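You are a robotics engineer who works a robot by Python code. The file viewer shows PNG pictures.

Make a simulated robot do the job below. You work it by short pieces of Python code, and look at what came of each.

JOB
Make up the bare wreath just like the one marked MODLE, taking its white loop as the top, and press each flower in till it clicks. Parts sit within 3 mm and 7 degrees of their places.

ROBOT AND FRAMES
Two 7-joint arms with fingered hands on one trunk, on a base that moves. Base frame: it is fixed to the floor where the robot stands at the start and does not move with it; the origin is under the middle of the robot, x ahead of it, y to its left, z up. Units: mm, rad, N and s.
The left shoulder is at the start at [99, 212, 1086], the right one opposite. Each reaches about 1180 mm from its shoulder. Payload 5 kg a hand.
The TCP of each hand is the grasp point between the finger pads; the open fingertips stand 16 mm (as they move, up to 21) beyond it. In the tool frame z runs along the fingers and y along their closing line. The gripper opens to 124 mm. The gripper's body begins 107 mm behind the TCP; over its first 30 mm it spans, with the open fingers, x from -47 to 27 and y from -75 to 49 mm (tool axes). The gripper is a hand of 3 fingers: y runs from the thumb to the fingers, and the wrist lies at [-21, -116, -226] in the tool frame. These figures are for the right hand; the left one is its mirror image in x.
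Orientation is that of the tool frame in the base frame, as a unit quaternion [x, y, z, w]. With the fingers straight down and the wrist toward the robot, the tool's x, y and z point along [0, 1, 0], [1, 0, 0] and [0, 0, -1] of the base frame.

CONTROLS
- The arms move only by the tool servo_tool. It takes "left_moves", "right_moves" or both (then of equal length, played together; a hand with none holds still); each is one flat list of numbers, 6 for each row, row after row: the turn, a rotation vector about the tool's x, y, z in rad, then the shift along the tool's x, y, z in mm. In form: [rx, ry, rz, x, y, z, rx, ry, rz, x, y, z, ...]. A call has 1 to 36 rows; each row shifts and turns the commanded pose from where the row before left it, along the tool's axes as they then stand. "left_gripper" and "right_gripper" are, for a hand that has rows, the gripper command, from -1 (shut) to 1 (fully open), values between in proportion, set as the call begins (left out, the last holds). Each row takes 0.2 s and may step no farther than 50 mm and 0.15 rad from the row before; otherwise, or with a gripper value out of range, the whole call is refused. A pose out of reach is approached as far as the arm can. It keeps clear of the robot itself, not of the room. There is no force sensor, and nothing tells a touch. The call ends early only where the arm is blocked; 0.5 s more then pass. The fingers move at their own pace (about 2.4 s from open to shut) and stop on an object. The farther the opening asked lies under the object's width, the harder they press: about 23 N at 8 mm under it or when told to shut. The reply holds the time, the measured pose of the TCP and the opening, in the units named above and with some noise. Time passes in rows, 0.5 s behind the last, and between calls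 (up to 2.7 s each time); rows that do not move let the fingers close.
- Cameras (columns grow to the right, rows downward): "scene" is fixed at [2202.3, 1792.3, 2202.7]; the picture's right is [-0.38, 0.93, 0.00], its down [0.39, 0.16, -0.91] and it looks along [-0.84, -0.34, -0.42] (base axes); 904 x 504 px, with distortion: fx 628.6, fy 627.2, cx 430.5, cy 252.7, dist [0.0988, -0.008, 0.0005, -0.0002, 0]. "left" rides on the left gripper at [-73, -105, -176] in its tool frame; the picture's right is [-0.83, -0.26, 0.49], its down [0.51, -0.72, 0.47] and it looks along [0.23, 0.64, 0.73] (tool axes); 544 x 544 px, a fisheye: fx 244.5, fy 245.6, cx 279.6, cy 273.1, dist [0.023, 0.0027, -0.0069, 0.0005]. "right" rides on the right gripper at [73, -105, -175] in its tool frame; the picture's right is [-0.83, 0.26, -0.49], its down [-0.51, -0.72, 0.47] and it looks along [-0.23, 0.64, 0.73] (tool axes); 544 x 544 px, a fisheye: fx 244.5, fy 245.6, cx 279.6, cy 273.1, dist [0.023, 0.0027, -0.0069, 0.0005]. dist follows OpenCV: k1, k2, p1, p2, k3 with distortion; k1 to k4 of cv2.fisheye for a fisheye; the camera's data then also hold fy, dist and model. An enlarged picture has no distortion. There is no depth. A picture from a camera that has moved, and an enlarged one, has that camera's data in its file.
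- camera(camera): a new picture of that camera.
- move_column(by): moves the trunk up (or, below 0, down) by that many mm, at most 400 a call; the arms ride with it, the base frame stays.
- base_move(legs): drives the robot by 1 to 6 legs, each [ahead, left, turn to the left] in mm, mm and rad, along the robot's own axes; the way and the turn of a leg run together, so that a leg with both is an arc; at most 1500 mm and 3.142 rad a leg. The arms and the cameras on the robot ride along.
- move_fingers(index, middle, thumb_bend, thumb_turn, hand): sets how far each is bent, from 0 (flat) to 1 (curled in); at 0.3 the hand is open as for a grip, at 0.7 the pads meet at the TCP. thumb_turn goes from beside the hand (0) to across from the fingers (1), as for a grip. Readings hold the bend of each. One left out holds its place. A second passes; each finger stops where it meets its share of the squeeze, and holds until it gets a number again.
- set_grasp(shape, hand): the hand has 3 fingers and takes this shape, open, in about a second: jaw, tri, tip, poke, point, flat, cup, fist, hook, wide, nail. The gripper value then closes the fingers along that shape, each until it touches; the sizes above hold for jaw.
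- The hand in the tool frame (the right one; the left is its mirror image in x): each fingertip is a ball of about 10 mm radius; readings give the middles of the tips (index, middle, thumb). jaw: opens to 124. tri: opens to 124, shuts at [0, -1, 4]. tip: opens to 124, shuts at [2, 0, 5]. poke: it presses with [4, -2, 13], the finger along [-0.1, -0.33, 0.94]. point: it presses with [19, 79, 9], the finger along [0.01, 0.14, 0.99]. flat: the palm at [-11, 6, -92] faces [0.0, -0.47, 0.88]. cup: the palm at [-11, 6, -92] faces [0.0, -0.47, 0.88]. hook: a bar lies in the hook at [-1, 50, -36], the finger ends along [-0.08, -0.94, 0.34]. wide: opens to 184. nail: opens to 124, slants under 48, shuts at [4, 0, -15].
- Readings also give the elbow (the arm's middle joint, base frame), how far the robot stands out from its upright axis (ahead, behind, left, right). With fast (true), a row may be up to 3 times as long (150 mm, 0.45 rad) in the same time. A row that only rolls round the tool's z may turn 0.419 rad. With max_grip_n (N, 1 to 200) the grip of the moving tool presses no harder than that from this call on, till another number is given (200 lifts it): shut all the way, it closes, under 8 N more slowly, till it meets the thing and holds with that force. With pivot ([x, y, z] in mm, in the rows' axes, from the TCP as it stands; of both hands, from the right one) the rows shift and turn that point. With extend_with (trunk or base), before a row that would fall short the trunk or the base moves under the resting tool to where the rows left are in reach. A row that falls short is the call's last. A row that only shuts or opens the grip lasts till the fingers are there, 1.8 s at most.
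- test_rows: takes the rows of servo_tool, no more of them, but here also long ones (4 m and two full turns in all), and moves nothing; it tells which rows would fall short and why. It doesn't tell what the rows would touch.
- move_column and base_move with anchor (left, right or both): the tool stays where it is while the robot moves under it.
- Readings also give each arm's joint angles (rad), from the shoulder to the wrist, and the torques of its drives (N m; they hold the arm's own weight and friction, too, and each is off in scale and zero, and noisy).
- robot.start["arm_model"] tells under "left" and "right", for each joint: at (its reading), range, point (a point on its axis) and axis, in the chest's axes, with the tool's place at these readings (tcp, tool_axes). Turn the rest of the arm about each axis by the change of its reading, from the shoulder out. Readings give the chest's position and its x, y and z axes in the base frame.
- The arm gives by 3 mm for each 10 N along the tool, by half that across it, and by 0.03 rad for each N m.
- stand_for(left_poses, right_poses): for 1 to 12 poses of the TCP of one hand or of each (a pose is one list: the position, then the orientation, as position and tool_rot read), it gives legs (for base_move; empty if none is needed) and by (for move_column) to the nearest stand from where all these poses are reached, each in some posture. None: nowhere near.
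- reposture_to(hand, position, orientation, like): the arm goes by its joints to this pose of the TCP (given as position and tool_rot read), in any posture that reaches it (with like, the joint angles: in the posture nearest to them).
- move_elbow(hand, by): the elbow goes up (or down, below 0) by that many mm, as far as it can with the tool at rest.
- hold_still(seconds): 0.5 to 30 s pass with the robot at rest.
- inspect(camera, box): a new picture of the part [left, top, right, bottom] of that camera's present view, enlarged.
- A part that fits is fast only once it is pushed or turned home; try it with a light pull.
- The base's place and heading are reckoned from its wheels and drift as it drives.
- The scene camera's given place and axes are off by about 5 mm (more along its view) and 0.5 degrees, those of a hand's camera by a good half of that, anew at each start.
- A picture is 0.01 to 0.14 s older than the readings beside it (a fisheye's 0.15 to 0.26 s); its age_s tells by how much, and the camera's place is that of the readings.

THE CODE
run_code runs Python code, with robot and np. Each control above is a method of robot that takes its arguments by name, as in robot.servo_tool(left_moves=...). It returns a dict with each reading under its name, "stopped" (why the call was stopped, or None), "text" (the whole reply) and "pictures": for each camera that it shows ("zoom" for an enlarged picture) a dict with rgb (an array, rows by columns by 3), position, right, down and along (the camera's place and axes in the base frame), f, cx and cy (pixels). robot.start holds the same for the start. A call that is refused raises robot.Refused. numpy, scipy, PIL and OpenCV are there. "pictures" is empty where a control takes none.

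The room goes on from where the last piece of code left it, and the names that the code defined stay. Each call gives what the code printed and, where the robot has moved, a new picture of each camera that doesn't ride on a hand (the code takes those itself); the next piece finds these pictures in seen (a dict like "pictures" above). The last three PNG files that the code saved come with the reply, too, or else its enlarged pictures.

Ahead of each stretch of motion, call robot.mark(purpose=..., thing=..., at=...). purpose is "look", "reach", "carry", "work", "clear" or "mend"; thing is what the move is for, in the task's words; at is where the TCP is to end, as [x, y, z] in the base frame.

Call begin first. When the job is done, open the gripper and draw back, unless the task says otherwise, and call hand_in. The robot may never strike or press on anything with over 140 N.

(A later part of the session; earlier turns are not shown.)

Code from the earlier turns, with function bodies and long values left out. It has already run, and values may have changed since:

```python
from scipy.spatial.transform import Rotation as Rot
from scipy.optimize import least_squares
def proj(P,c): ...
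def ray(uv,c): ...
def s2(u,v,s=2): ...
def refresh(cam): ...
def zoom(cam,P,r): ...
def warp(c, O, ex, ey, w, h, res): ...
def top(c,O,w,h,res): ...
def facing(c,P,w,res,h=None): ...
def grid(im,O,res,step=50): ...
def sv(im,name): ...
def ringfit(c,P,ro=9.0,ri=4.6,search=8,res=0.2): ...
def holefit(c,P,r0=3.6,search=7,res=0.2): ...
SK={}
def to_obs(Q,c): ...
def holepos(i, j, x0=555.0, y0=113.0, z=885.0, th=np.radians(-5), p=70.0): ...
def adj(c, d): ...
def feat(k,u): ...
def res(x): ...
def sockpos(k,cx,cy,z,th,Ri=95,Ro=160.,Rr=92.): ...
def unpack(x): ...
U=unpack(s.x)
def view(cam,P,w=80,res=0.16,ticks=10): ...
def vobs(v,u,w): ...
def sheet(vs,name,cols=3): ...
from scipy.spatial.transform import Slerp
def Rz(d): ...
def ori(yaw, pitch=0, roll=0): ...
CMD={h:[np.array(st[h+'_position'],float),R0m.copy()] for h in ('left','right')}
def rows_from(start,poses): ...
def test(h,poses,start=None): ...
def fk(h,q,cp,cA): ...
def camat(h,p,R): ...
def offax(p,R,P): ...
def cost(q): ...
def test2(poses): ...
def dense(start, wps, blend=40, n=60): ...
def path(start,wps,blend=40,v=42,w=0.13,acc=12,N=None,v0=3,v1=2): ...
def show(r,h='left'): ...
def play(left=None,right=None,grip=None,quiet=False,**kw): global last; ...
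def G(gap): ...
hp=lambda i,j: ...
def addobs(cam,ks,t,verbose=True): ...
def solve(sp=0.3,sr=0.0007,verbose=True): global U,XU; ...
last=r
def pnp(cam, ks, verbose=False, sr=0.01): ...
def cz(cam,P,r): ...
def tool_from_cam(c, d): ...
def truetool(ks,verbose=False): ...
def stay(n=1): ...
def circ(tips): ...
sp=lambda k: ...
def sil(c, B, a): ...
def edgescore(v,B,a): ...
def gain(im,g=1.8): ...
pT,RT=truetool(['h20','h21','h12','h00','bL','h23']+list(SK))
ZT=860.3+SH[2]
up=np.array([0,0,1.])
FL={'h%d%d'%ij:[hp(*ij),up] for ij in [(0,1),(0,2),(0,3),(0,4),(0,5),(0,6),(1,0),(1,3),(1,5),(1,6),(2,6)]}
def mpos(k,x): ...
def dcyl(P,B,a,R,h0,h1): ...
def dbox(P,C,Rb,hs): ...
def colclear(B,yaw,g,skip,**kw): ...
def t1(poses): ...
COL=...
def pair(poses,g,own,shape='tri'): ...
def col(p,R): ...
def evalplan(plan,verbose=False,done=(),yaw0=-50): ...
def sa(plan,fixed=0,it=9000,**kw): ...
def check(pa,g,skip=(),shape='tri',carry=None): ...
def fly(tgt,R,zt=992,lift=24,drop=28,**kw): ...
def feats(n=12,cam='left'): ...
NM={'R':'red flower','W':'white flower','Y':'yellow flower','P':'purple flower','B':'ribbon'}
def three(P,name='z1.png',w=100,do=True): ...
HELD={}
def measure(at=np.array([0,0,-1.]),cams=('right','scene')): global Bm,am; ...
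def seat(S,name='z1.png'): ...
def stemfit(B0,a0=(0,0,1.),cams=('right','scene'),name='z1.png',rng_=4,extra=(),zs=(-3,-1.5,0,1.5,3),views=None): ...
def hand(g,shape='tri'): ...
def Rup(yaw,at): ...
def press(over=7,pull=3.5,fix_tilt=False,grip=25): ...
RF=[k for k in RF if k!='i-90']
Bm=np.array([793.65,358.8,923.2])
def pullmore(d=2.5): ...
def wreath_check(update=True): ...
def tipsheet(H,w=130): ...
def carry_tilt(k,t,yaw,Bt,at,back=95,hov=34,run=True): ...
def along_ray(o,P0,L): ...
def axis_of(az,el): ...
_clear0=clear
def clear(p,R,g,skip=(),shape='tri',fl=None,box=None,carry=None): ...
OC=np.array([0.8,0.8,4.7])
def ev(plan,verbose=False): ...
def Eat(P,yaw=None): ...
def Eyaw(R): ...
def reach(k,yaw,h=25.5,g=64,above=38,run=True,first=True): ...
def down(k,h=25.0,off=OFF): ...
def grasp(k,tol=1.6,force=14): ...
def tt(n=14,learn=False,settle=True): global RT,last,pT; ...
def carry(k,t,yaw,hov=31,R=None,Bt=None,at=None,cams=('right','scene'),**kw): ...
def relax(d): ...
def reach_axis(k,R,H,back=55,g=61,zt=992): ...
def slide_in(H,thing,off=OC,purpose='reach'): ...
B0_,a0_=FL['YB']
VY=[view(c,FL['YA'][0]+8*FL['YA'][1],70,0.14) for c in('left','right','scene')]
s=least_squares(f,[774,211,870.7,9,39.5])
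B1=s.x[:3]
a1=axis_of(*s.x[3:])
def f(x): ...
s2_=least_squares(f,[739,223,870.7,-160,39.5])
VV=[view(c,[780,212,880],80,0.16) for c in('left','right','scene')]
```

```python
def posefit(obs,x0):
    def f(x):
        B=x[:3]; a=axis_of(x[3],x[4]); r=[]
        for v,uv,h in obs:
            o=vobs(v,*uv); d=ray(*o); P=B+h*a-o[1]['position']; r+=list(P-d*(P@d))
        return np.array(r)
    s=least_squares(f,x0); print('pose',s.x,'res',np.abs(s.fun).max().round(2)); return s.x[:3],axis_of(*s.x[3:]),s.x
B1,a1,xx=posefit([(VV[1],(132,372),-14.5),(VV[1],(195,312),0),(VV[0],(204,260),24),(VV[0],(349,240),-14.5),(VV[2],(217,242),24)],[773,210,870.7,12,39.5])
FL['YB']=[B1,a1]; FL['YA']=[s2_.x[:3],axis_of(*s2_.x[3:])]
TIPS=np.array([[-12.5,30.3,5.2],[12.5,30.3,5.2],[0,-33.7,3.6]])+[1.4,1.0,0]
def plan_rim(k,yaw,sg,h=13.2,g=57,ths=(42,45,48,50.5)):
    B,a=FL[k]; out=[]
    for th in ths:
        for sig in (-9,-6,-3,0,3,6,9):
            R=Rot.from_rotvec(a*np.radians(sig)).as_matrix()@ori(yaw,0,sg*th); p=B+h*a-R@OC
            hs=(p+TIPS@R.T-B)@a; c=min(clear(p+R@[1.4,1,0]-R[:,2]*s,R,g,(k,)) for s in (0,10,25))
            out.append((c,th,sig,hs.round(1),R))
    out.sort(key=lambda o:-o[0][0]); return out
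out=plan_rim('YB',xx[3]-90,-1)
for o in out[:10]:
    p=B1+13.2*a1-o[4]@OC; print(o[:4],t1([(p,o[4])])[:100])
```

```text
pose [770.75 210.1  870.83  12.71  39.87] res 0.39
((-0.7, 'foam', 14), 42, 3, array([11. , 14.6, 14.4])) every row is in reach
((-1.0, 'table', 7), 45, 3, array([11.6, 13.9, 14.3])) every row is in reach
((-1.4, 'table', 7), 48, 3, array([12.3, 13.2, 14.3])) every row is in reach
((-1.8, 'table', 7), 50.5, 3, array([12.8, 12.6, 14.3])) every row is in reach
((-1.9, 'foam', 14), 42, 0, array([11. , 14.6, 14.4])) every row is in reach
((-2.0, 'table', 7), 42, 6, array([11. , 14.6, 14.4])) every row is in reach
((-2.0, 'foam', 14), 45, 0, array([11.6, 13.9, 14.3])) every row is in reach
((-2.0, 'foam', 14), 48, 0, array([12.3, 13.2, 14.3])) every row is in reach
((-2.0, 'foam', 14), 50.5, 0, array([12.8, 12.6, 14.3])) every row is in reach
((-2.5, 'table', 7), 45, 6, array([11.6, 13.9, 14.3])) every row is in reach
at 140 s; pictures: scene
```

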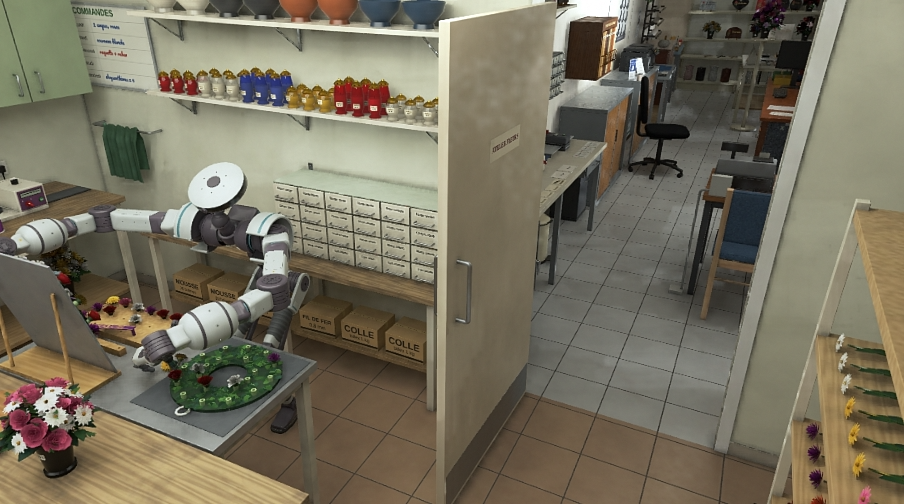

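```python
def rimstate(k):
    B,a=FL[k]; T=pT+TIPS@RT.T; hs=(T-B)@a; c=pT+RT@[1.4,0.7,4.7]-B; c=c-(c@a)*a
    print(' tips h',hs,'centre offset in tool',c@RT,'lowest tip above table',(T[:,2].min()-10-ZT).round(1)); return hs,c@RT
R=ori(xx[3]-90,0,-47); B,a=FL['YB']
P=B+13.3*a-R@np.array([1.4,0.7,4.7])+R@[-1.5,1.0,0]; E_=pT-CMD['left'][0]+[0,0,0.4]; tgt=P-E_
p0,R1=CMD['left']; sl=Slerp([0,1],Rot.from_matrix([R1,R])); print(tgt-p0)
pa=[(p0+(tgt-p0)*s,sl(u).as_matrix()) for s,u in ((0.08,0.2),(0.25,0.5),(0.5,0.8),(0.75,1),(0.92,1),(1,1))]
for p,Q in pa:
    T=p+E_+(np.array([[-12.5,39,5],[12.5,39,5],[0,-40,3.8]])+[1.4,1,0])@Q.T; print(dcyl(T,B,a,24,10,20)-10,(T[:,2]-10-ZT))
robot.mark(purpose='mend',thing='yellow flower',at=tgt.tolist())
r=play(pa); tt(); rimstate('YB'); vs=tipsheet(B+13*a,w=110)
```

```text
[-19.51  -0.83  -5.14]
[10.29 16.21  7.53] [21.15  6.58 19.07]
[ 9.65 13.72  5.32] [21.96  5.92 17.5 ]
[ 9.04 10.93  3.59] [22.34  4.92 15.53]
[8.85 9.2  3.83] [22.14  3.86 13.82]
[8.7  8.22 4.43] [21.27  2.98 12.94]
[8.65 7.77 4.73] [20.86  2.57 12.53]
t 141.6 stop None left pos [781.3 209.5 884.4] err [-1.2  -1.14  2.61] rot err deg [ 0.13  0.11 -0.  ] gap 59.0 
  tips [[-11.9, 38.5, 4.6], [11.9, 40.2, 5.3], [0.6, -41.4, 4.3]] bend [0.51, 0.51, 0.52, 1.0] 
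  q [2.126, 0.642, -1.573, 0.967, 2.52, -1.716, -0.693] elbow [500.9, 471.0, 1051.8] chest z 1097.8 
  tau [52.14, -1.3, 13.69, 2.93, 1.18, -0.04, -0.06]
 pnp left 11 pts, median/max err 0.04 0.10 bad: [] d [-0.58  1.24 -3.31] [-0.38  1.22  2.2 ]
 true [781.84 213.05 885.06] true-read [0.95 3.26 1.19] true-cmd [-0.67  2.41  3.27] rot true-cmd deg [ 0.   -0.02 -0.07]
 tips h [12.08 13.46 14.42] centre offset in tool [-1.91  0.26 -0.11] lowest tip above table 2.8
 pnp right 9 pts, median/max err 0.03 0.12 bad: [] d [ 1.5   1.05 -0.21] [-0.88 -3.19 -0.11]
at 142 s; pictures: scene, z1.png
```

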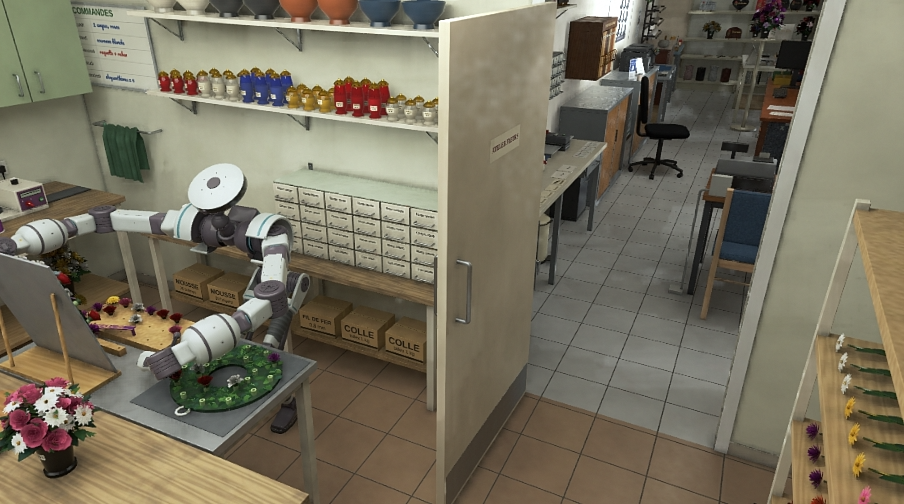

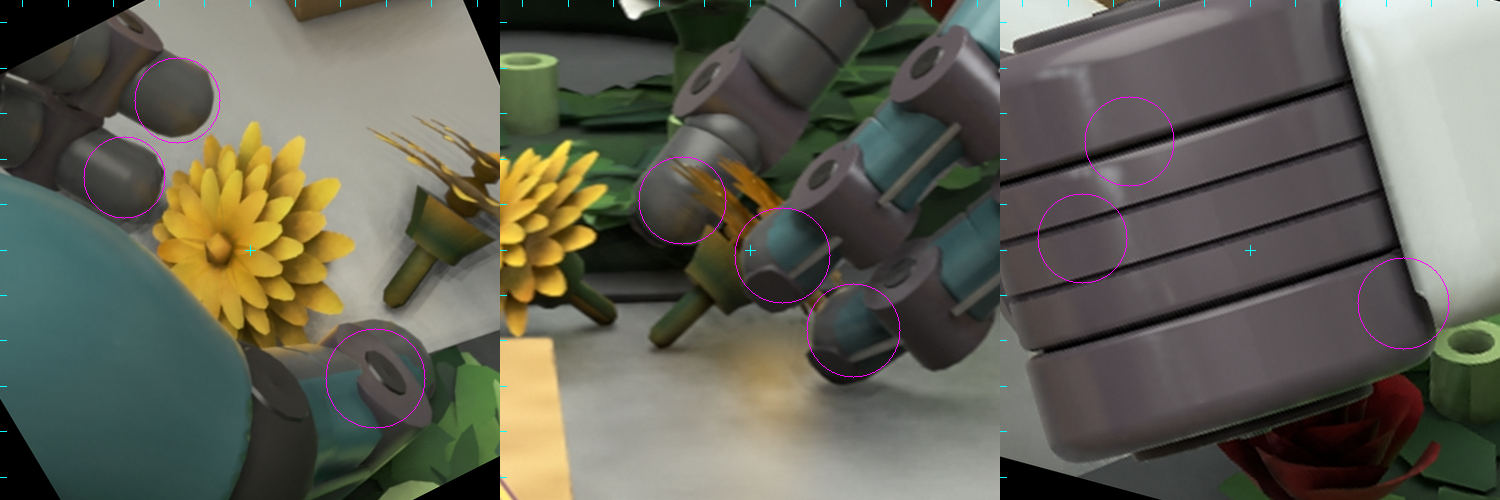

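```python
r=play(stay(2),grip=-1,max_grip_n=8); tt(); print(last['left_fingertips'],last['left_finger_gap']); vs=tipsheet(B+13*a,w=110)
```

```text
t 143.7 stop None left pos [781.6 209.7 884.4] err [-0.9  -0.94  2.61] rot err deg [0.07 0.1  0.15] gap 43.8 
  tips [[-11.7, 29.7, 5.1], [11.4, 30.9, 5.2], [-0.2, -33.6, 4.2]] bend [0.57, 0.56, 0.56, 1.0] 
  q [2.124, 0.642, -1.573, 0.965, 2.52, -1.716, -0.693] elbow [502.7, 467.3, 1055.4] chest z 1097.7 
  tau [50.91, -0.25, 13.1, 2.81, 1.34, -0.15, -0.09]
 pnp left 11 pts, median/max err 0.04 0.08 bad: [] d [-0.6   1.24 -3.28] [-0.28  1.31  2.14]
 true [781.89 213.25 885.11] true-read [0.94 3.22 1.19] true-cmd [-0.61  2.61  3.32] rot true-cmd deg [ 0.01 -0.03 -0.06]
[[-12.9, 29.6, 5.2], [11.4, 30.9, 5.2], [-0.2, -33.6, 4.2]] 42.0
 pnp right 8 pts, median/max err 0.04 0.12 bad: [] d [ 1.53  1.19 -0.26] [-0.64 -3.23 -0.17]
at 144 s; pictures: scene, z1.png
```

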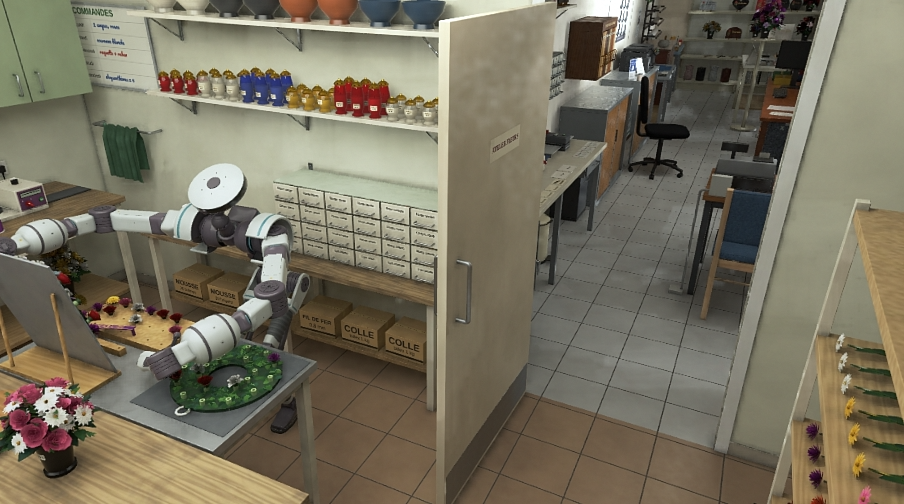

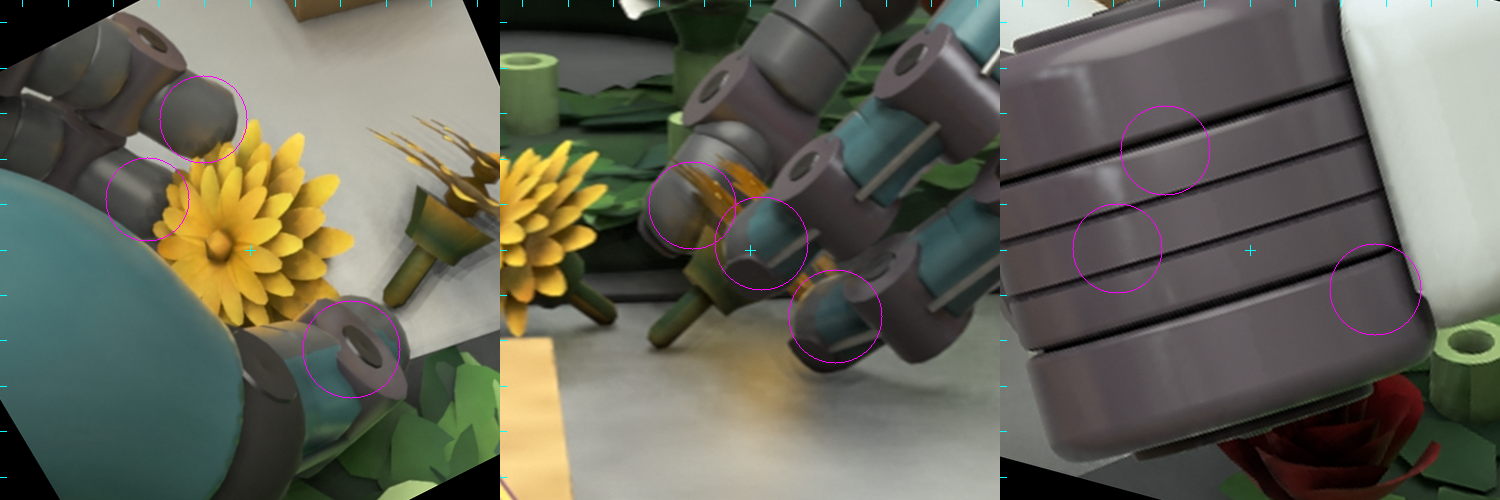

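```python
Bt=(B-pT)@RT; at=a@RT; print(Bt,at)
def bestyaw(t,Bt,at,ys,g=56):
    o=[(y,min(clear(sp(t)+[0,0,dz]-Rup(y,at)@Bt,Rup(y,at),g,('table','wreath',t)) for dz in (0,10,20))[:2]) for y in ys]; print(t,o); return o
o=bestyaw('i-120',Bt,at,(-110,-100,-92,-85,-78,-70,-62))
```

```text
[ 2.55  0.63 18.19] [ 0.06 -0.   -1.  ]
i-120 [(-110, (37.2, 'o-135')), (-100, (29.4, 'o-135')), (-92, (23.0, 'o-135')), (-85, (17.3, 'o-135')), (-78, (11.6, 'o-135')), (-70, (5.2, 'o-135')), (-62, (-0.8, 'o-135'))]
at 144 s; pictures: none, as the robot has not moved
```

```python
def carry2(k,t,R,Bt,at,hov=32,cams=('right','scene'),lift=45,zt=995):
    P=sp(t)+[0,0,hov]-R@Bt; tgt=P-Eyaw(R)-[0,0,0.7]; keep=FL.pop(k); p0,R1=CMD['left']
    sl=Slerp([0,1],Rot.from_matrix([R1,R]))
    pa=path(CMD['left'],[([p0[0],p0[1],zt],sl(0.3).as_matrix()),([tgt[0],tgt[1],zt],R),(tgt,R)],blend=[(zt-p0[2]-lift,70),(70,zt-tgt[2]-8)],acc=10)
    cl=[clear(p+Eyaw(Q),Q,44,('table',),carry=(Bt,at))[:2] for p,Q in pa]; print(cl); tx=t1(pa)
    if min(cl[2:])[0]<5 or 'short' in tx: FL[k]=keep; print(tx); return
    HELD.update(k=k,t=t,Bt=Bt)
    robot.mark(purpose='carry',thing=NM[COL[k]],at=tgt.tolist())
    r=play(pa); tt(); measure(at,cams)
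carry2('YB','i-120',Rup(-85,at),Bt,at)
```

```text
[(9.6, 'foam'), (11.2, 'YA'), (18.2, 'YA'), (40.6, 'YA'), (60.8, 'YA'), (63.9, 'i60'), (51.0, 'i60'), (47.8, 'i60'), (57.3, 'i60'), (72.0, 'i60'), (77.9, 'i-60'), (64.6, 'o-135'), (46.8, 'o-135'), (31.1, 'sock i-120'), (19.5, 'sock i-120'), (14.3, 'sock i-120')]
t 147.7 stop None left pos [710.5 527.5 941.7] err [-1.33 -1.01  1.72] rot err deg [0.14 0.3  0.16] gap 42.9 
  tips [[-12.9, 29.6, 5.2], [11.4, 30.9, 5.2], [-1.4, -32.5, 3.9]] bend [0.57, 0.56, 0.56, 1.0] 
  q [2.26, 1.274, -1.48, 1.391, 2.178, -1.527, -1.346] elbow [272.0, 656.4, 1098.0] chest z 1101.1 
  tau [33.35, -3.37, 14.95, 3.05, 0.9, 0.31, 0.02]
 pnp left 10 pts, median/max err 0.06 0.13 bad: [] d [ 1.06  3.48 -1.42] [0.41 3.17 5.31]
 true [710.1  530.64 941.29] true-read [-0.12  3.73 -1.28] true-cmd [-1.74  2.14  1.31] rot true-cmd deg [0.24 0.14 0.02]
 pnp right 11 pts, median/max err 0.05 0.11 bad: [] d [ 1.5   1.1  -0.21] [-0.81 -3.24 -0.26]
 stem: base [711.9  530.09 923.04] tip [712.67 531.76 906.14] axis [-0.05 -0.1   0.99] tilt deg [-2.59 -5.65] scores [2.19, 1.39]
 tip-socket [-1.05  2.36 15.31] in tool [ 0.78  0.81 18.31]
at 148 s; pictures: scene, z1.png
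```

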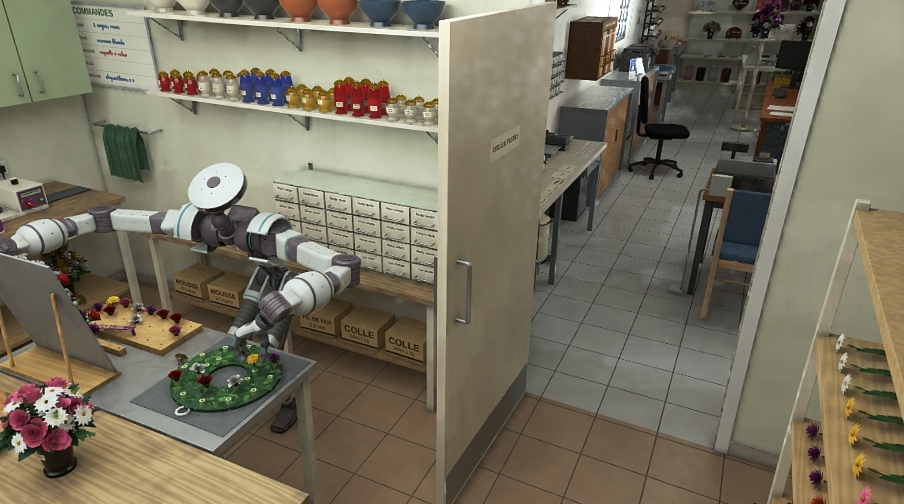

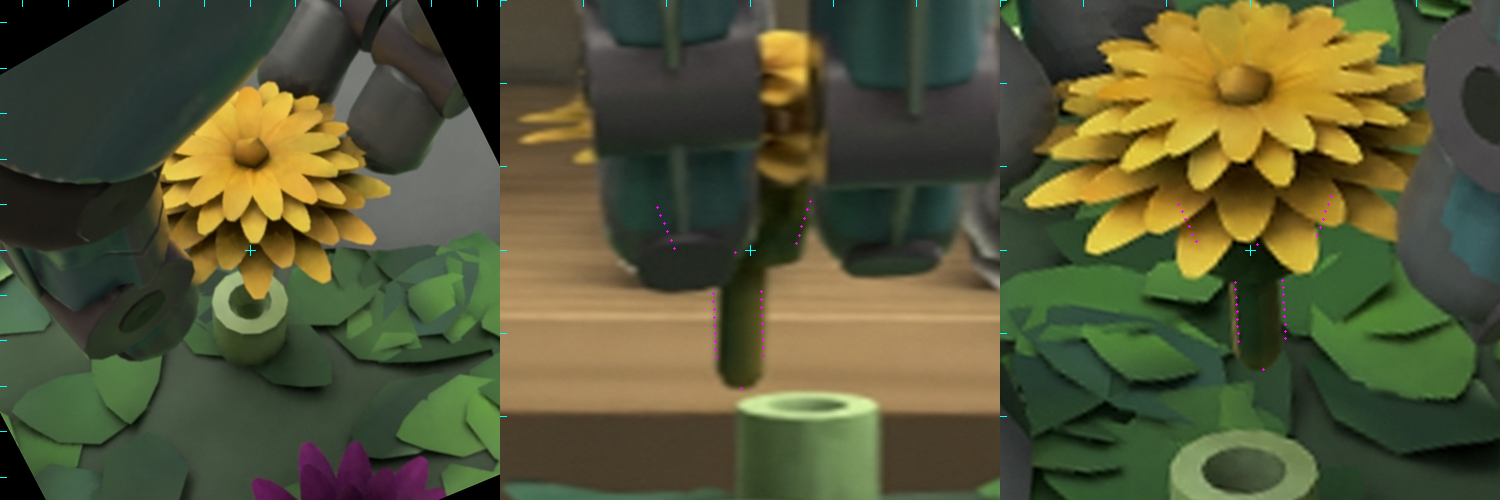

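```python
def handviews():
    S=sp(HELD['t']); Pv=pT+RT@HELD['Bt']
    return [view('left',S+[0,0,22],110,0.22),view('right',Pv,60,0.12),view('scene',Pv,60,0.12)]
def posefit2(obs,B0):
    def ax(x): a=np.array([x[3],x[4],1]); return a/np.linalg.norm(a)
    def f(x):
        r=[]
        for v,uv,h in obs:
            o=vobs(v,*uv); d=ray(*o); P=x[:3]+h*ax(x)-o[1]['position']; r+=list(P-d*(P@d))
        return np.array(r)
    s=least_squares(f,np.r_[B0,0,0]); a=ax(s.x); print(' base',s.x[:3],'tilt deg',np.degrees(a[:2]),'res',np.abs(s.fun).max().round(2),'tip-socket',s.x[:3]-17*a-sp(HELD['t'])); return s.x[:3],a
V=handviews()
Bm,am=posefit2([(V[0],(250,151),24),(V[1],(240,369),-14.5),(V[2],(256,352),-14.5),(V[2],(244,84),24)],Bm)
sheet(V,'z1.png')
```

```text
base [713.09 530.31 922.86] tilt deg [ 1.6  -2.05] res 0.23 tip-socket [-1.11  1.51 15.04]
at 148 s; pictures: z1.png
```

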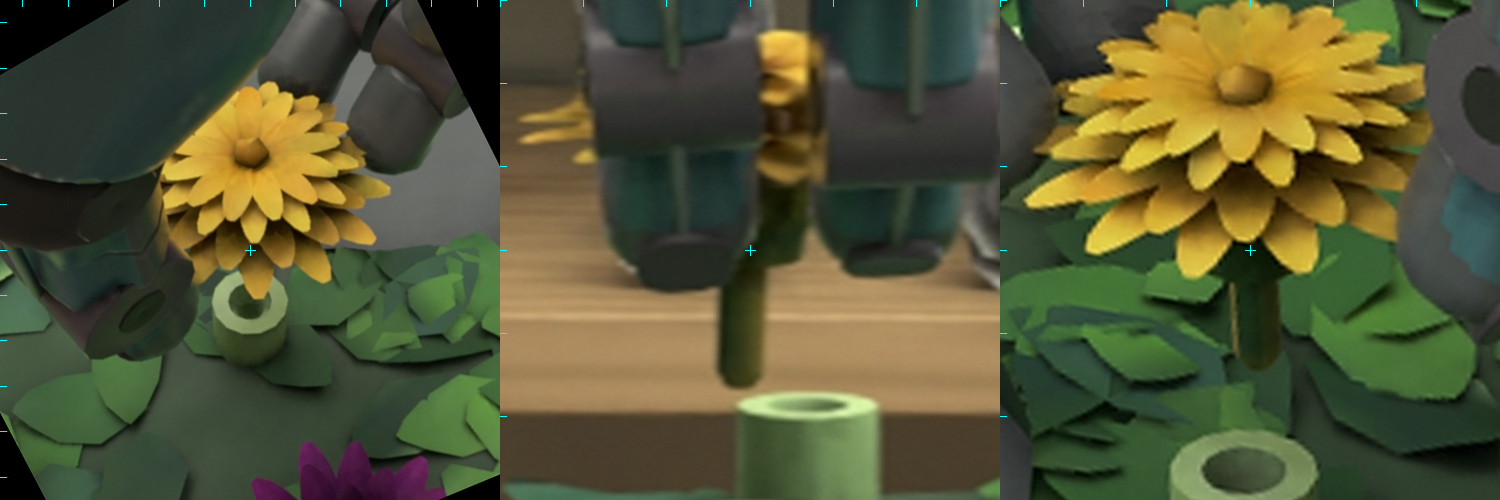

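```python
def lifted():
    # height change of the wreath's sockets near the hand, from the scene camera
    out=[]
    for k in sorted([k for k in SK if k not in FL],key=lambda k:np.linalg.norm(sp(k)-sp(HELD['t'])))[:4]:
        P=sp(k); c=cz('scene',P,25); Q,s=ringfit(c,P,search=8)
        if s>90: d=ray(proj(Q,c),c); out.append((k,round(float(-((Q-P)[:2]@d[:2])/(d[:2]@d[:2])*d[2]),1)))
    print(' sockets risen by',out)
press(over=6,pull=3,fix_tilt=True,grip=14); lifted(); print(last['left_fingertips'])
```

```text
t 150.7 stop None left pos [711.5 529.4 911.4] err [-0.46  1.14  0.56] rot err deg [-0.05  0.31  0.33] gap 41.1 
  tips [[-11.8, 29.9, 4.4], [12.1, 30.9, 5.6], [-1.4, -32.5, 3.9]] bend [0.57, 0.56, 0.57, 1.0] 
  q [2.189, 1.293, -1.463, 1.398, 2.208, -1.466, -1.403] elbow [264.9, 664.0, 1090.9] chest z 1101.0 
  tau [33.79, -1.71, 20.22, 2.24, 0.78, 0.63, -0.1]
 pnp left 10 pts, median/max err 0.32 0.67 bad: ['h00'] d [-0.1   1.33 -1.76] [1.15 3.44 2.64]
 true [710.5  530.7  909.95] true-read [-0.48  1.99  0.4 ] true-cmd [-1.46  2.44 -0.9 ] rot true-cmd deg [0.16 0.27 0.07]
 hand above its seated height 0.8 dtau [ 0.55  2.66  3.32 -1.25 -0.01  0.3  -0.1 ]
 pnp right 11 pts, median/max err 0.06 0.52 bad: ['o165'] d [ 1.63  1.44 -1.05] [-0.11 -2.51 -0.35]
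 sockets risen by [('i-90', -0.9), ('o-105', -1.2), ('o-75', -0.9)]
[[-11.8, 29.9, 4.4], [12.1, 30.9, 5.6], [-1.4, -32.5, 3.9]]
at 151 s; pictures: scene, z1.png
```

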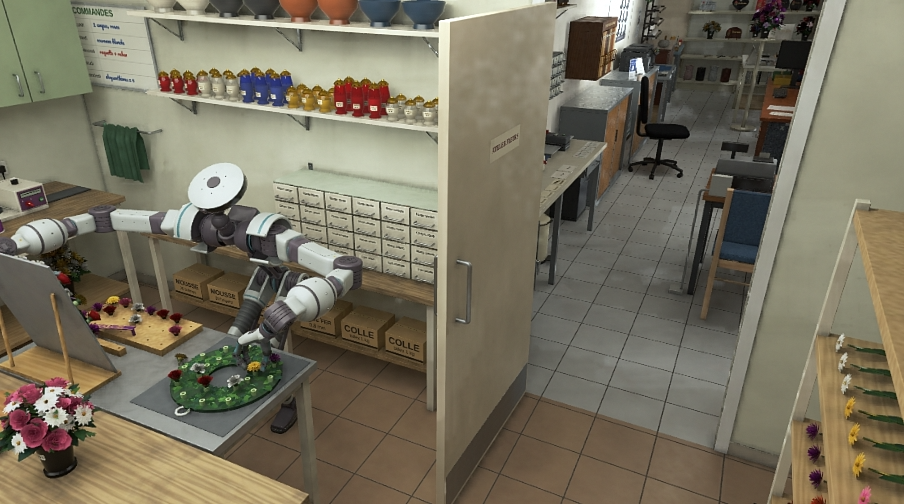

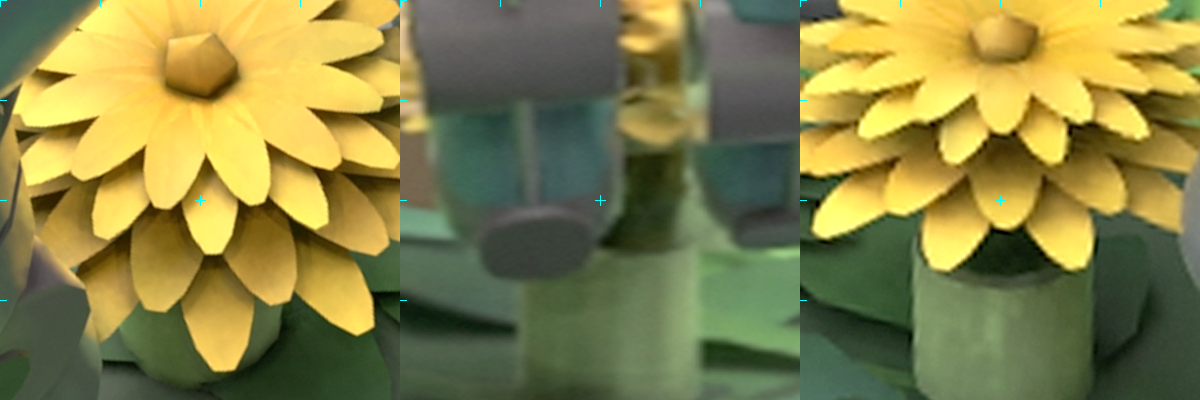

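```python
pullmore(2.0); lifted()
```

```text
t 151.9 stop None left pos [712.1 529.2 912.5] err [ 0.14  0.94 -0.34] rot err deg [-0.05  0.32  0.44] gap 40.4 
  tips [[-11.8, 29.9, 4.4], [12.1, 30.9, 5.6], [-1.4, -32.5, 3.9]] bend [0.57, 0.56, 0.57, 1.0] 
  q [2.19, 1.293, -1.461, 1.398, 2.206, -1.468, -1.401] elbow [264.5, 661.7, 1093.3] chest z 1101.0 
  tau [35.32, -1.49, 17.45, 2.77, 1.41, 0.17, -0.06]
 pnp left 13 pts, median/max err 0.52 14.87 bad: ['o-105', 'o-75', 'o165', 'o135', 'o105', 'h11', 'h12'] d [2.5  1.32 0.23] [-1.21 -0.46 -0.87]
 true [710.33 530.62 910.09] true-read [-1.17  1.48 -2.21] true-cmd [-1.63  2.36 -2.75] rot true-cmd deg [0.06 0.2  0.23]
rose 0.14743840814162468 dtau [ 0.92  0.11 -0.36 -0.55  0.22 -0.46 -0.05]
 pnp right 11 pts, median/max err 0.21 0.79 bad: ['h20', 'o75', 'o165'] d [ 1.06  2.22 -1.72] [ 3.   -0.99 -2.41]
 sockets risen by [('i-90', 0.1), ('o-105', 0.0), ('o-75', 0.2)]
at 152 s; pictures: scene, z1.png
```

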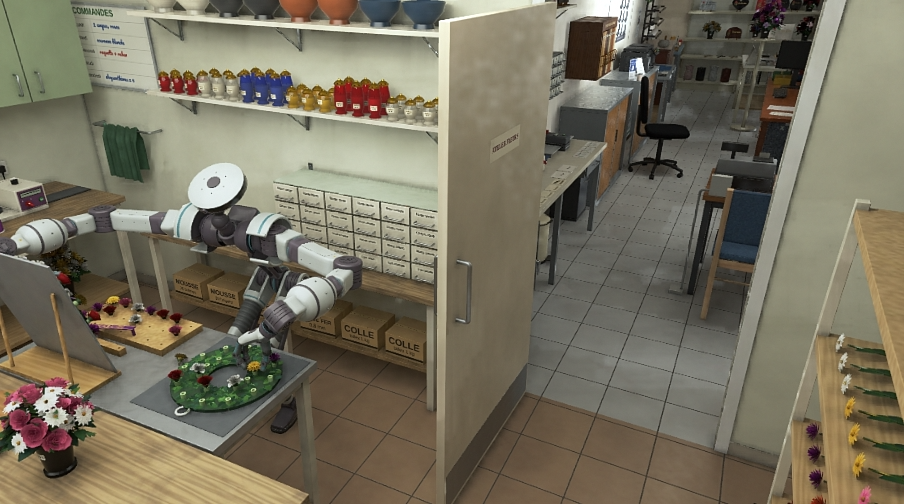

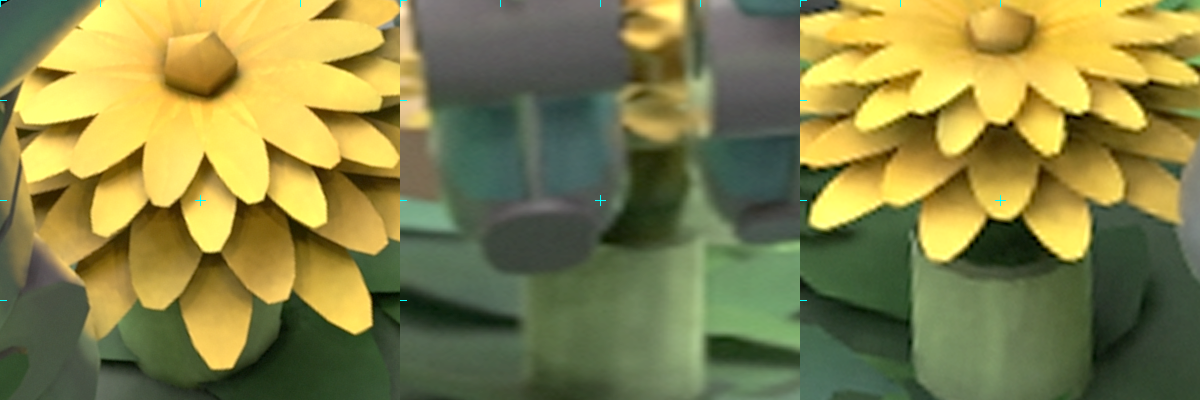

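```python
relax(3.5); robot.hold_still(seconds=0.5); wreath_check()
def clear(p,R,g,skip=(),shape='tri',fl=None,box=None,carry=None):
    best=_clear0(p,R,g,tuple(skip)+('wreath',),shape,fl,box,carry)
    if 'wreath' in skip: return best
    Sx=hand(g,shape); P=p+Sx[:,:3]@R.T; rad=Sx[:,3]
    if carry is not None: P=np.vstack([P,p+R@(carry[0]-14*carry[1])]); rad=np.r_[rad,3]
    for n,d in [('foam',dcyl(P,U['w'][:3],up,185.5,-30,-18))]+[('sock '+k,dcyl(P,sp(k),up,9,-18,0)) for k in SK]:
        d=d-rad; i=int(d.argmin())
        if d[i]<best[0]: best=(round(float(d[i]),1),n,i)
    return best
B,a=FL['YA']
for th in (44,47,50):
  for sig in (-9,-6,-3,0,3):
    R=Rot.from_rotvec(a*np.radians(sig)).as_matrix()@ori(-70.7,0,th); P=B+13.3*a-R@np.array([1.4,0.7,4.7])+R@[1.5,1.5,0]
    print(th,sig,((P+TIPS@R.T-B)@a).round(1),[min(clear(P+R@[1.4,1,0]-R[:,2]*s,R,57,sk) for s in (0,10,25)) for sk in (('YA','table'),('YA','wreath'))])
```

```text
wreath shift [0.56 1.04] deg -0.33 11 res 0.16
44 -9 [14.1 11.2 14.2] [(3.2, 'foam', 14), (-2.7, 'table', 0)]
44 -6 [14.1 11.2 14.2] [(2.1, 'foam', 14), (-1.1, 'table', 0)]
44 -3 [14.1 11.2 14.2] [(1.1, 'foam', 14), (0.5, 'table', 0)]
44 0 [14.1 11.2 14.2] [(0.2, 'foam', 14), (2.1, 'table', 0)]
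44 3 [14.1 11.2 14.2] [(-0.4, 'foam', 14), (3.7, 'table', 0)]
47 -9 [13.5 11.9 14.3] [(3.3, 'foam', 14), (-3.1, 'table', 0)]
47 -6 [13.5 11.9 14.3] [(2.1, 'foam', 14), (-1.5, 'table', 0)]
47 -3 [13.5 11.9 14.3] [(1.1, 'foam', 14), (0.1, 'table', 0)]
47 0 [13.5 11.9 14.3] [(0.3, 'foam', 14), (1.7, 'table', 0)]
47 3 [13.5 11.9 14.3] [(-0.3, 'foam', 14), (3.3, 'table', 0)]
50 -9 [12.9 12.7 14.4] [(3.2, 'board', 4), (-3.5, 'table', 0)]
50 -6 [12.9 12.7 14.4] [(2.2, 'foam', 14), (-1.9, 'table', 0)]
50 -3 [12.9 12.7 14.4] [(1.1, 'foam', 14), (-0.3, 'table', 0)]
50 0 [12.9 12.7 14.4] [(0.3, 'foam', 14), (1.3, 'table', 0)]
50 3 [12.9 12.7 14.4] [(-0.3, 'foam', 14), (3.0, 'table', 0)]
at 153 s; pictures: scene, 1995_zoom.png, 1996_zoom.png, 1997_zoom.png
```

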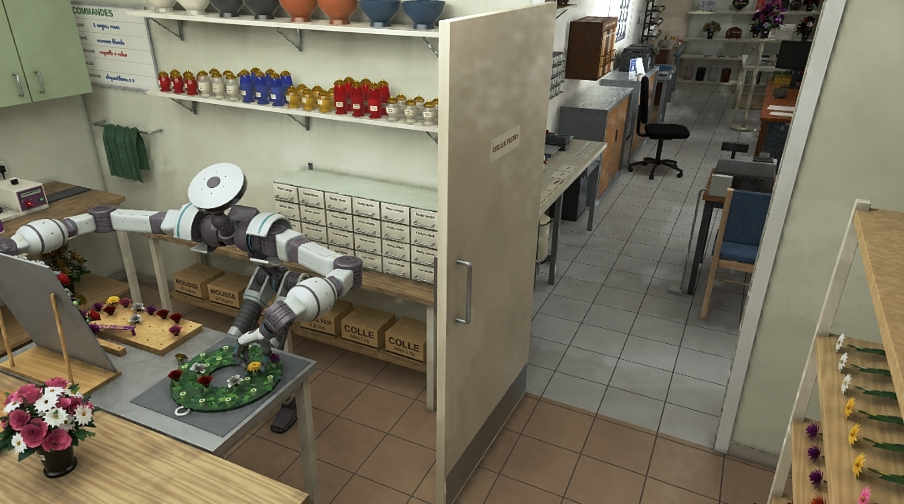

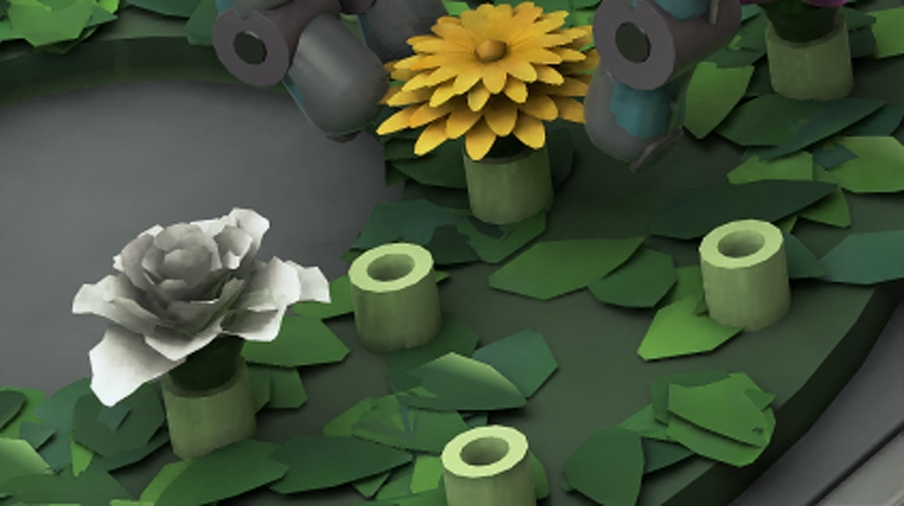

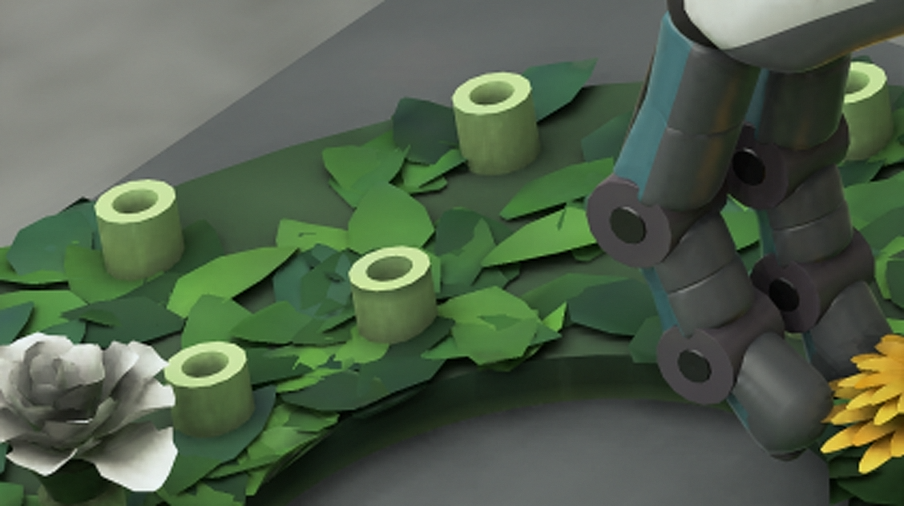

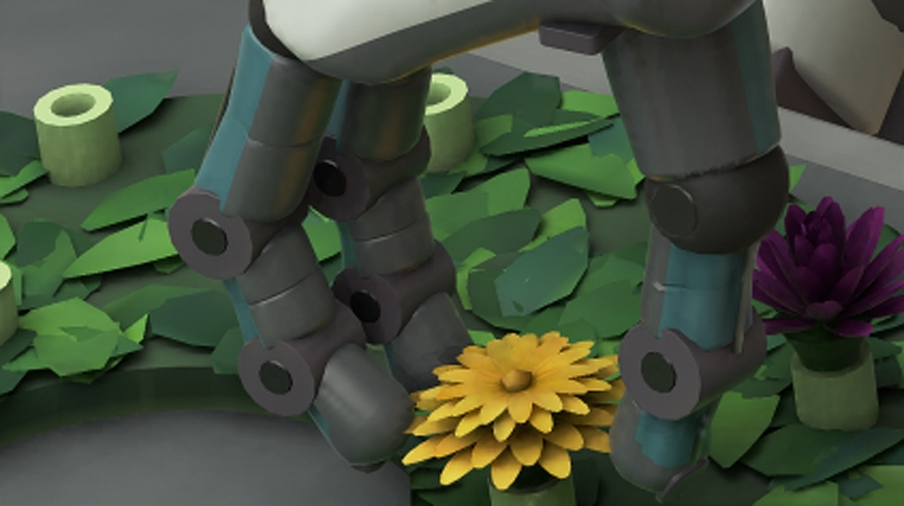

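```python
OC=np.array([1.4,0.7,4.7])
RA=Rot.from_rotvec(a*np.radians(-2)).as_matrix()@ori(-70.7,0,47); HA=B+13.3*a+RA@[1.5,1.2,0]
reach_axis('YA',RA,HA,back=48,g=57)
VV=[view(c,B+8*a,80,0.16) for c in('left','scene')]; pnp('right',[k for k in RF if k not in FL]); VV.insert(1,view('right',B+8*a,80,0.16)); sheet(VV,'z1.png',3)
```

```text
[(2.2, 'i-120'), (5.6, 'i-120'), (31.0, 'i-120'), (50.0, 'i-120'), (56.8, 'i-120'), (78.8, 'i-120'), (83.6, 'sock o135'), (84.8, 'sock o105'), (87.5, 'sock o135'), (80.3, 'h10'), (57.3, 'h10'), (34.6, 'h10'), (24.1, 'h10'), (20.2, 'h10'), (19.2, 'board'), (16.4, 'board')]
every row is in reach
t 158.3 stop None left pos [696.  204.1 918.5] err [ 0.75 -2.06  2.03] rot err deg [-0.    0.36 -0.02] gap 58.0 
  tips [[-11.0, 39.7, 4.9], [13.5, 39.4, 5.6], [0.5, -39.9, 4.1]] bend [0.51, 0.51, 0.51, 1.0] 
  q [2.189, 1.215, -1.552, 2.346, 0.852, -0.864, -0.148] elbow [296.2, 647.5, 1086.6] chest z 1100.7 
  tau [28.38, -1.84, 14.47, 3.12, -1.33, 1.11, 0.03]
 wreath shift [-0.01  0.  ] deg 0.005 14 res 0.14
 pnp left 11 pts, median/max err 0.04 0.09 bad: [] d [ 2.1   0.47 -0.32] [ 1.73 -0.36  4.66]
 true [695.41 206.99 915.23] true-read [-0.69  0.57 -1.61] true-cmd [ 0.15  0.83 -1.24] rot true-cmd deg [ 0.21  0.31 -0.11]
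target in tool [-0.7 -0.4 47.1]
 pnp right 9 pts, median/max err 0.04 13.82 bad: ['h21'] d [ 1.46  0.96 -0.08] [-1.   -3.26 -0.26]
at 159 s; pictures: scene, z1.png
```

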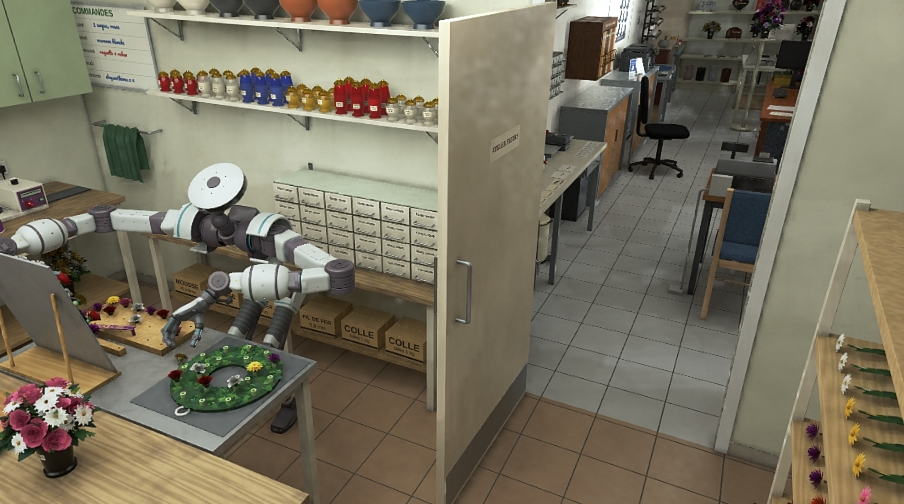

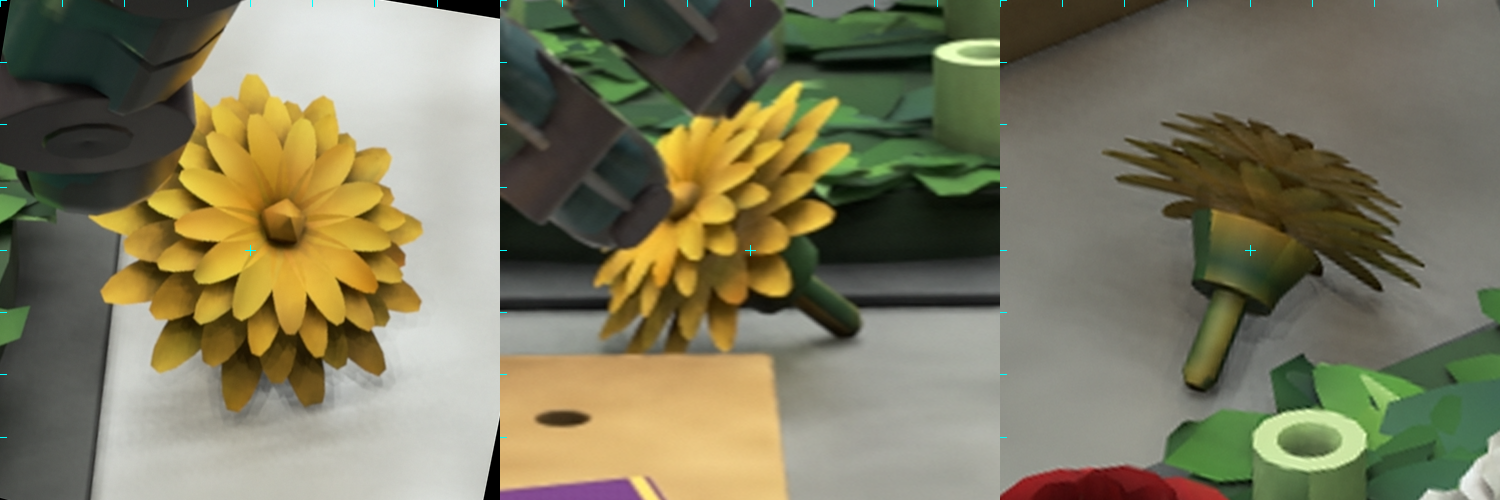

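```python
B1,a1,xx=posefit([(VV[0],(283,220),24),(VV[1],(346,322),-14.5),(VV[1],(183,199),24),(VV[2],(201,373),-14.5),(VV[2],(230,295),0)],[739,223,870.7,-160,39.5])
FL['YA']=[B1,a1]; B,a=B1,a1; HA=B+13.3*a+RA@[1.5,1.2,0]
e=slide_in(HA,'yellow flower',off=OC,purpose='mend'); hs,c=rimstate('YA'); vs=tipsheet(B+13*a,w=110)
```

```text
pose [ 739.98  223.84  870.74 -160.33   39.36] res 0.52
t 160.7 stop None left pos [725.5 217.5 885.2] err [-1.63 -0.44  1.5 ] rot err deg [0.23 0.24 0.07] gap 58.3 
  tips [[-11.0, 39.7, 4.9], [13.5, 39.4, 5.6], [2.0, -39.3, 3.4]] bend [0.51, 0.51, 0.51, 1.0] 
  q [2.133, 1.201, -1.567, 2.265, 0.813, -0.796, -0.183] elbow [305.2, 647.5, 1076.0] chest z 1101.3 
  tau [28.4, -0.93, 13.21, 3.46, -0.81, 0.8, 0.22]
 pnp left 6 pts, median/max err 0.04 0.06 bad: [] d [ 2.24  1.82 -0.91] [ 0.02 -0.06  1.54]
 true [725.52 220.08 883.97] true-read [-0.61  2.44 -1.56] true-cmd [-1.61  2.13  0.27] rot true-cmd deg [ 0.49  0.24 -0.01]
target - grasp point, in tool [-0.19  1.85  1.91]
 tips h [15.39 13.78 16.23] centre offset in tool [ 1.82 -0.66 -0.12] lowest tip above table 2.6
 pnp right 8 pts, median/max err 0.04 0.13 bad: [] d [ 1.18 -0.91 -0.87] [ 0.07 -3.65  0.45]
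at 161 s; pictures: scene, z1.png
```

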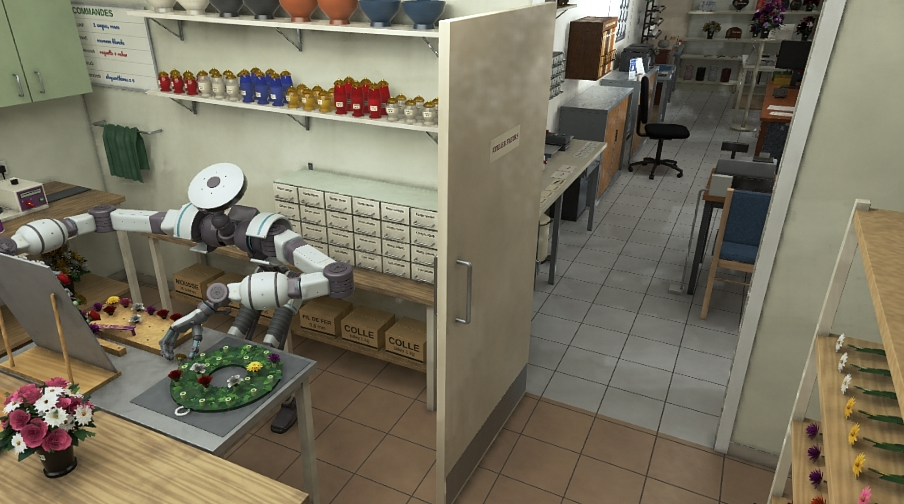

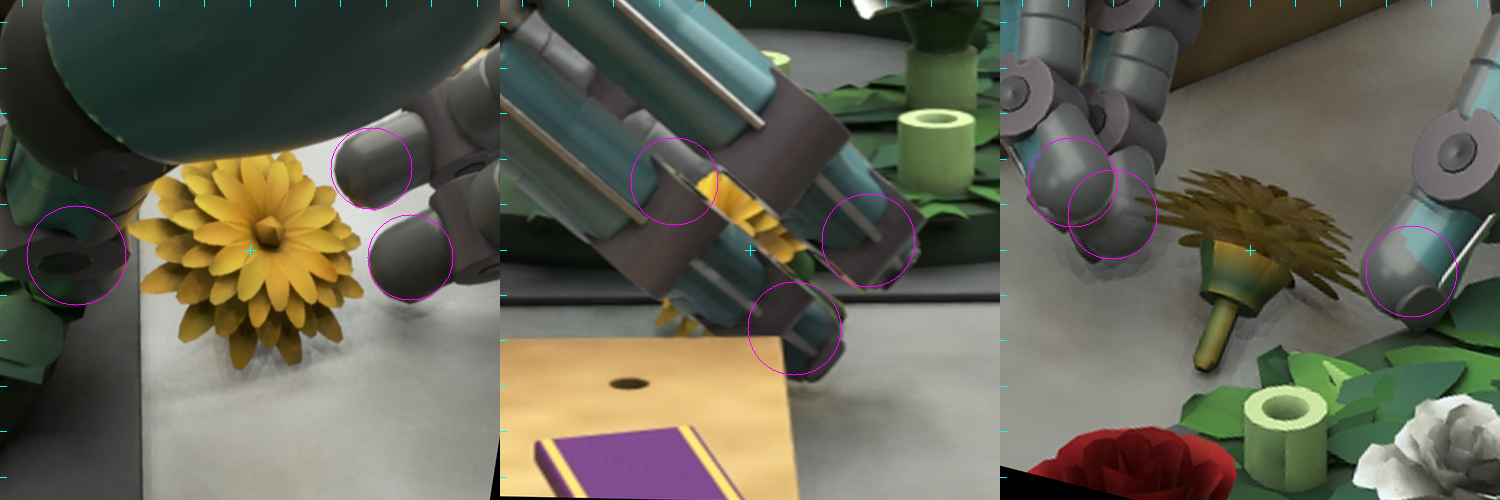

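```python
p0,R=CMD['left']; r=play([(p0+R@[0.4,1.6,2.2],R)]); tt(); hs,c=rimstate('YA')
if hs.max()<15.3:
    r=play(stay(2),grip=-1,max_grip_n=8); tt(); print(last['left_fingertips'],last['left_finger_gap'])
vs=tipsheet(B+13*a,w=110)
```

```text
t 161.9 stop None left pos [727.5 215.8 886.9] err [-1.9  -1.23  4.45] rot err deg [0.43 0.01 0.27] gap 59.1 
  tips [[-11.0, 39.7, 4.9], [13.5, 39.4, 5.6], [1.2, -41.5, 4.8]] bend [0.51, 0.51, 0.5, 1.0] 
  q [2.129, 1.192, -1.566, 2.262, 0.803, -0.803, -0.178] elbow [307.1, 643.3, 1075.8] chest z 1101.3 
  tau [25.09, -2.26, 12.28, 4.06, -0.57, 0.76, 0.33]
 pnp left 8 pts, median/max err 0.15 20.93 bad: ['h12', 'h23', 'h25'] d [ 3.13  1.9  -2.05] [-0.76 -0.4   2.58]
 true [727.41 218.3  884.36] true-read [-1.74  3.28 -1.85] true-cmd [-2.    1.27  1.91] rot true-cmd deg [ 0.7  -0.09  0.24]
 tips h [14.52 13.06 15.73] centre offset in tool [ 3.    1.57 -0.18] lowest tip above table 3.0
 pnp right 8 pts, median/max err 0.05 0.13 bad: [] d [ 1.29 -0.75 -0.91] [ 0.21 -3.8   0.41]
at 162 s; pictures: scene, z1.png
```

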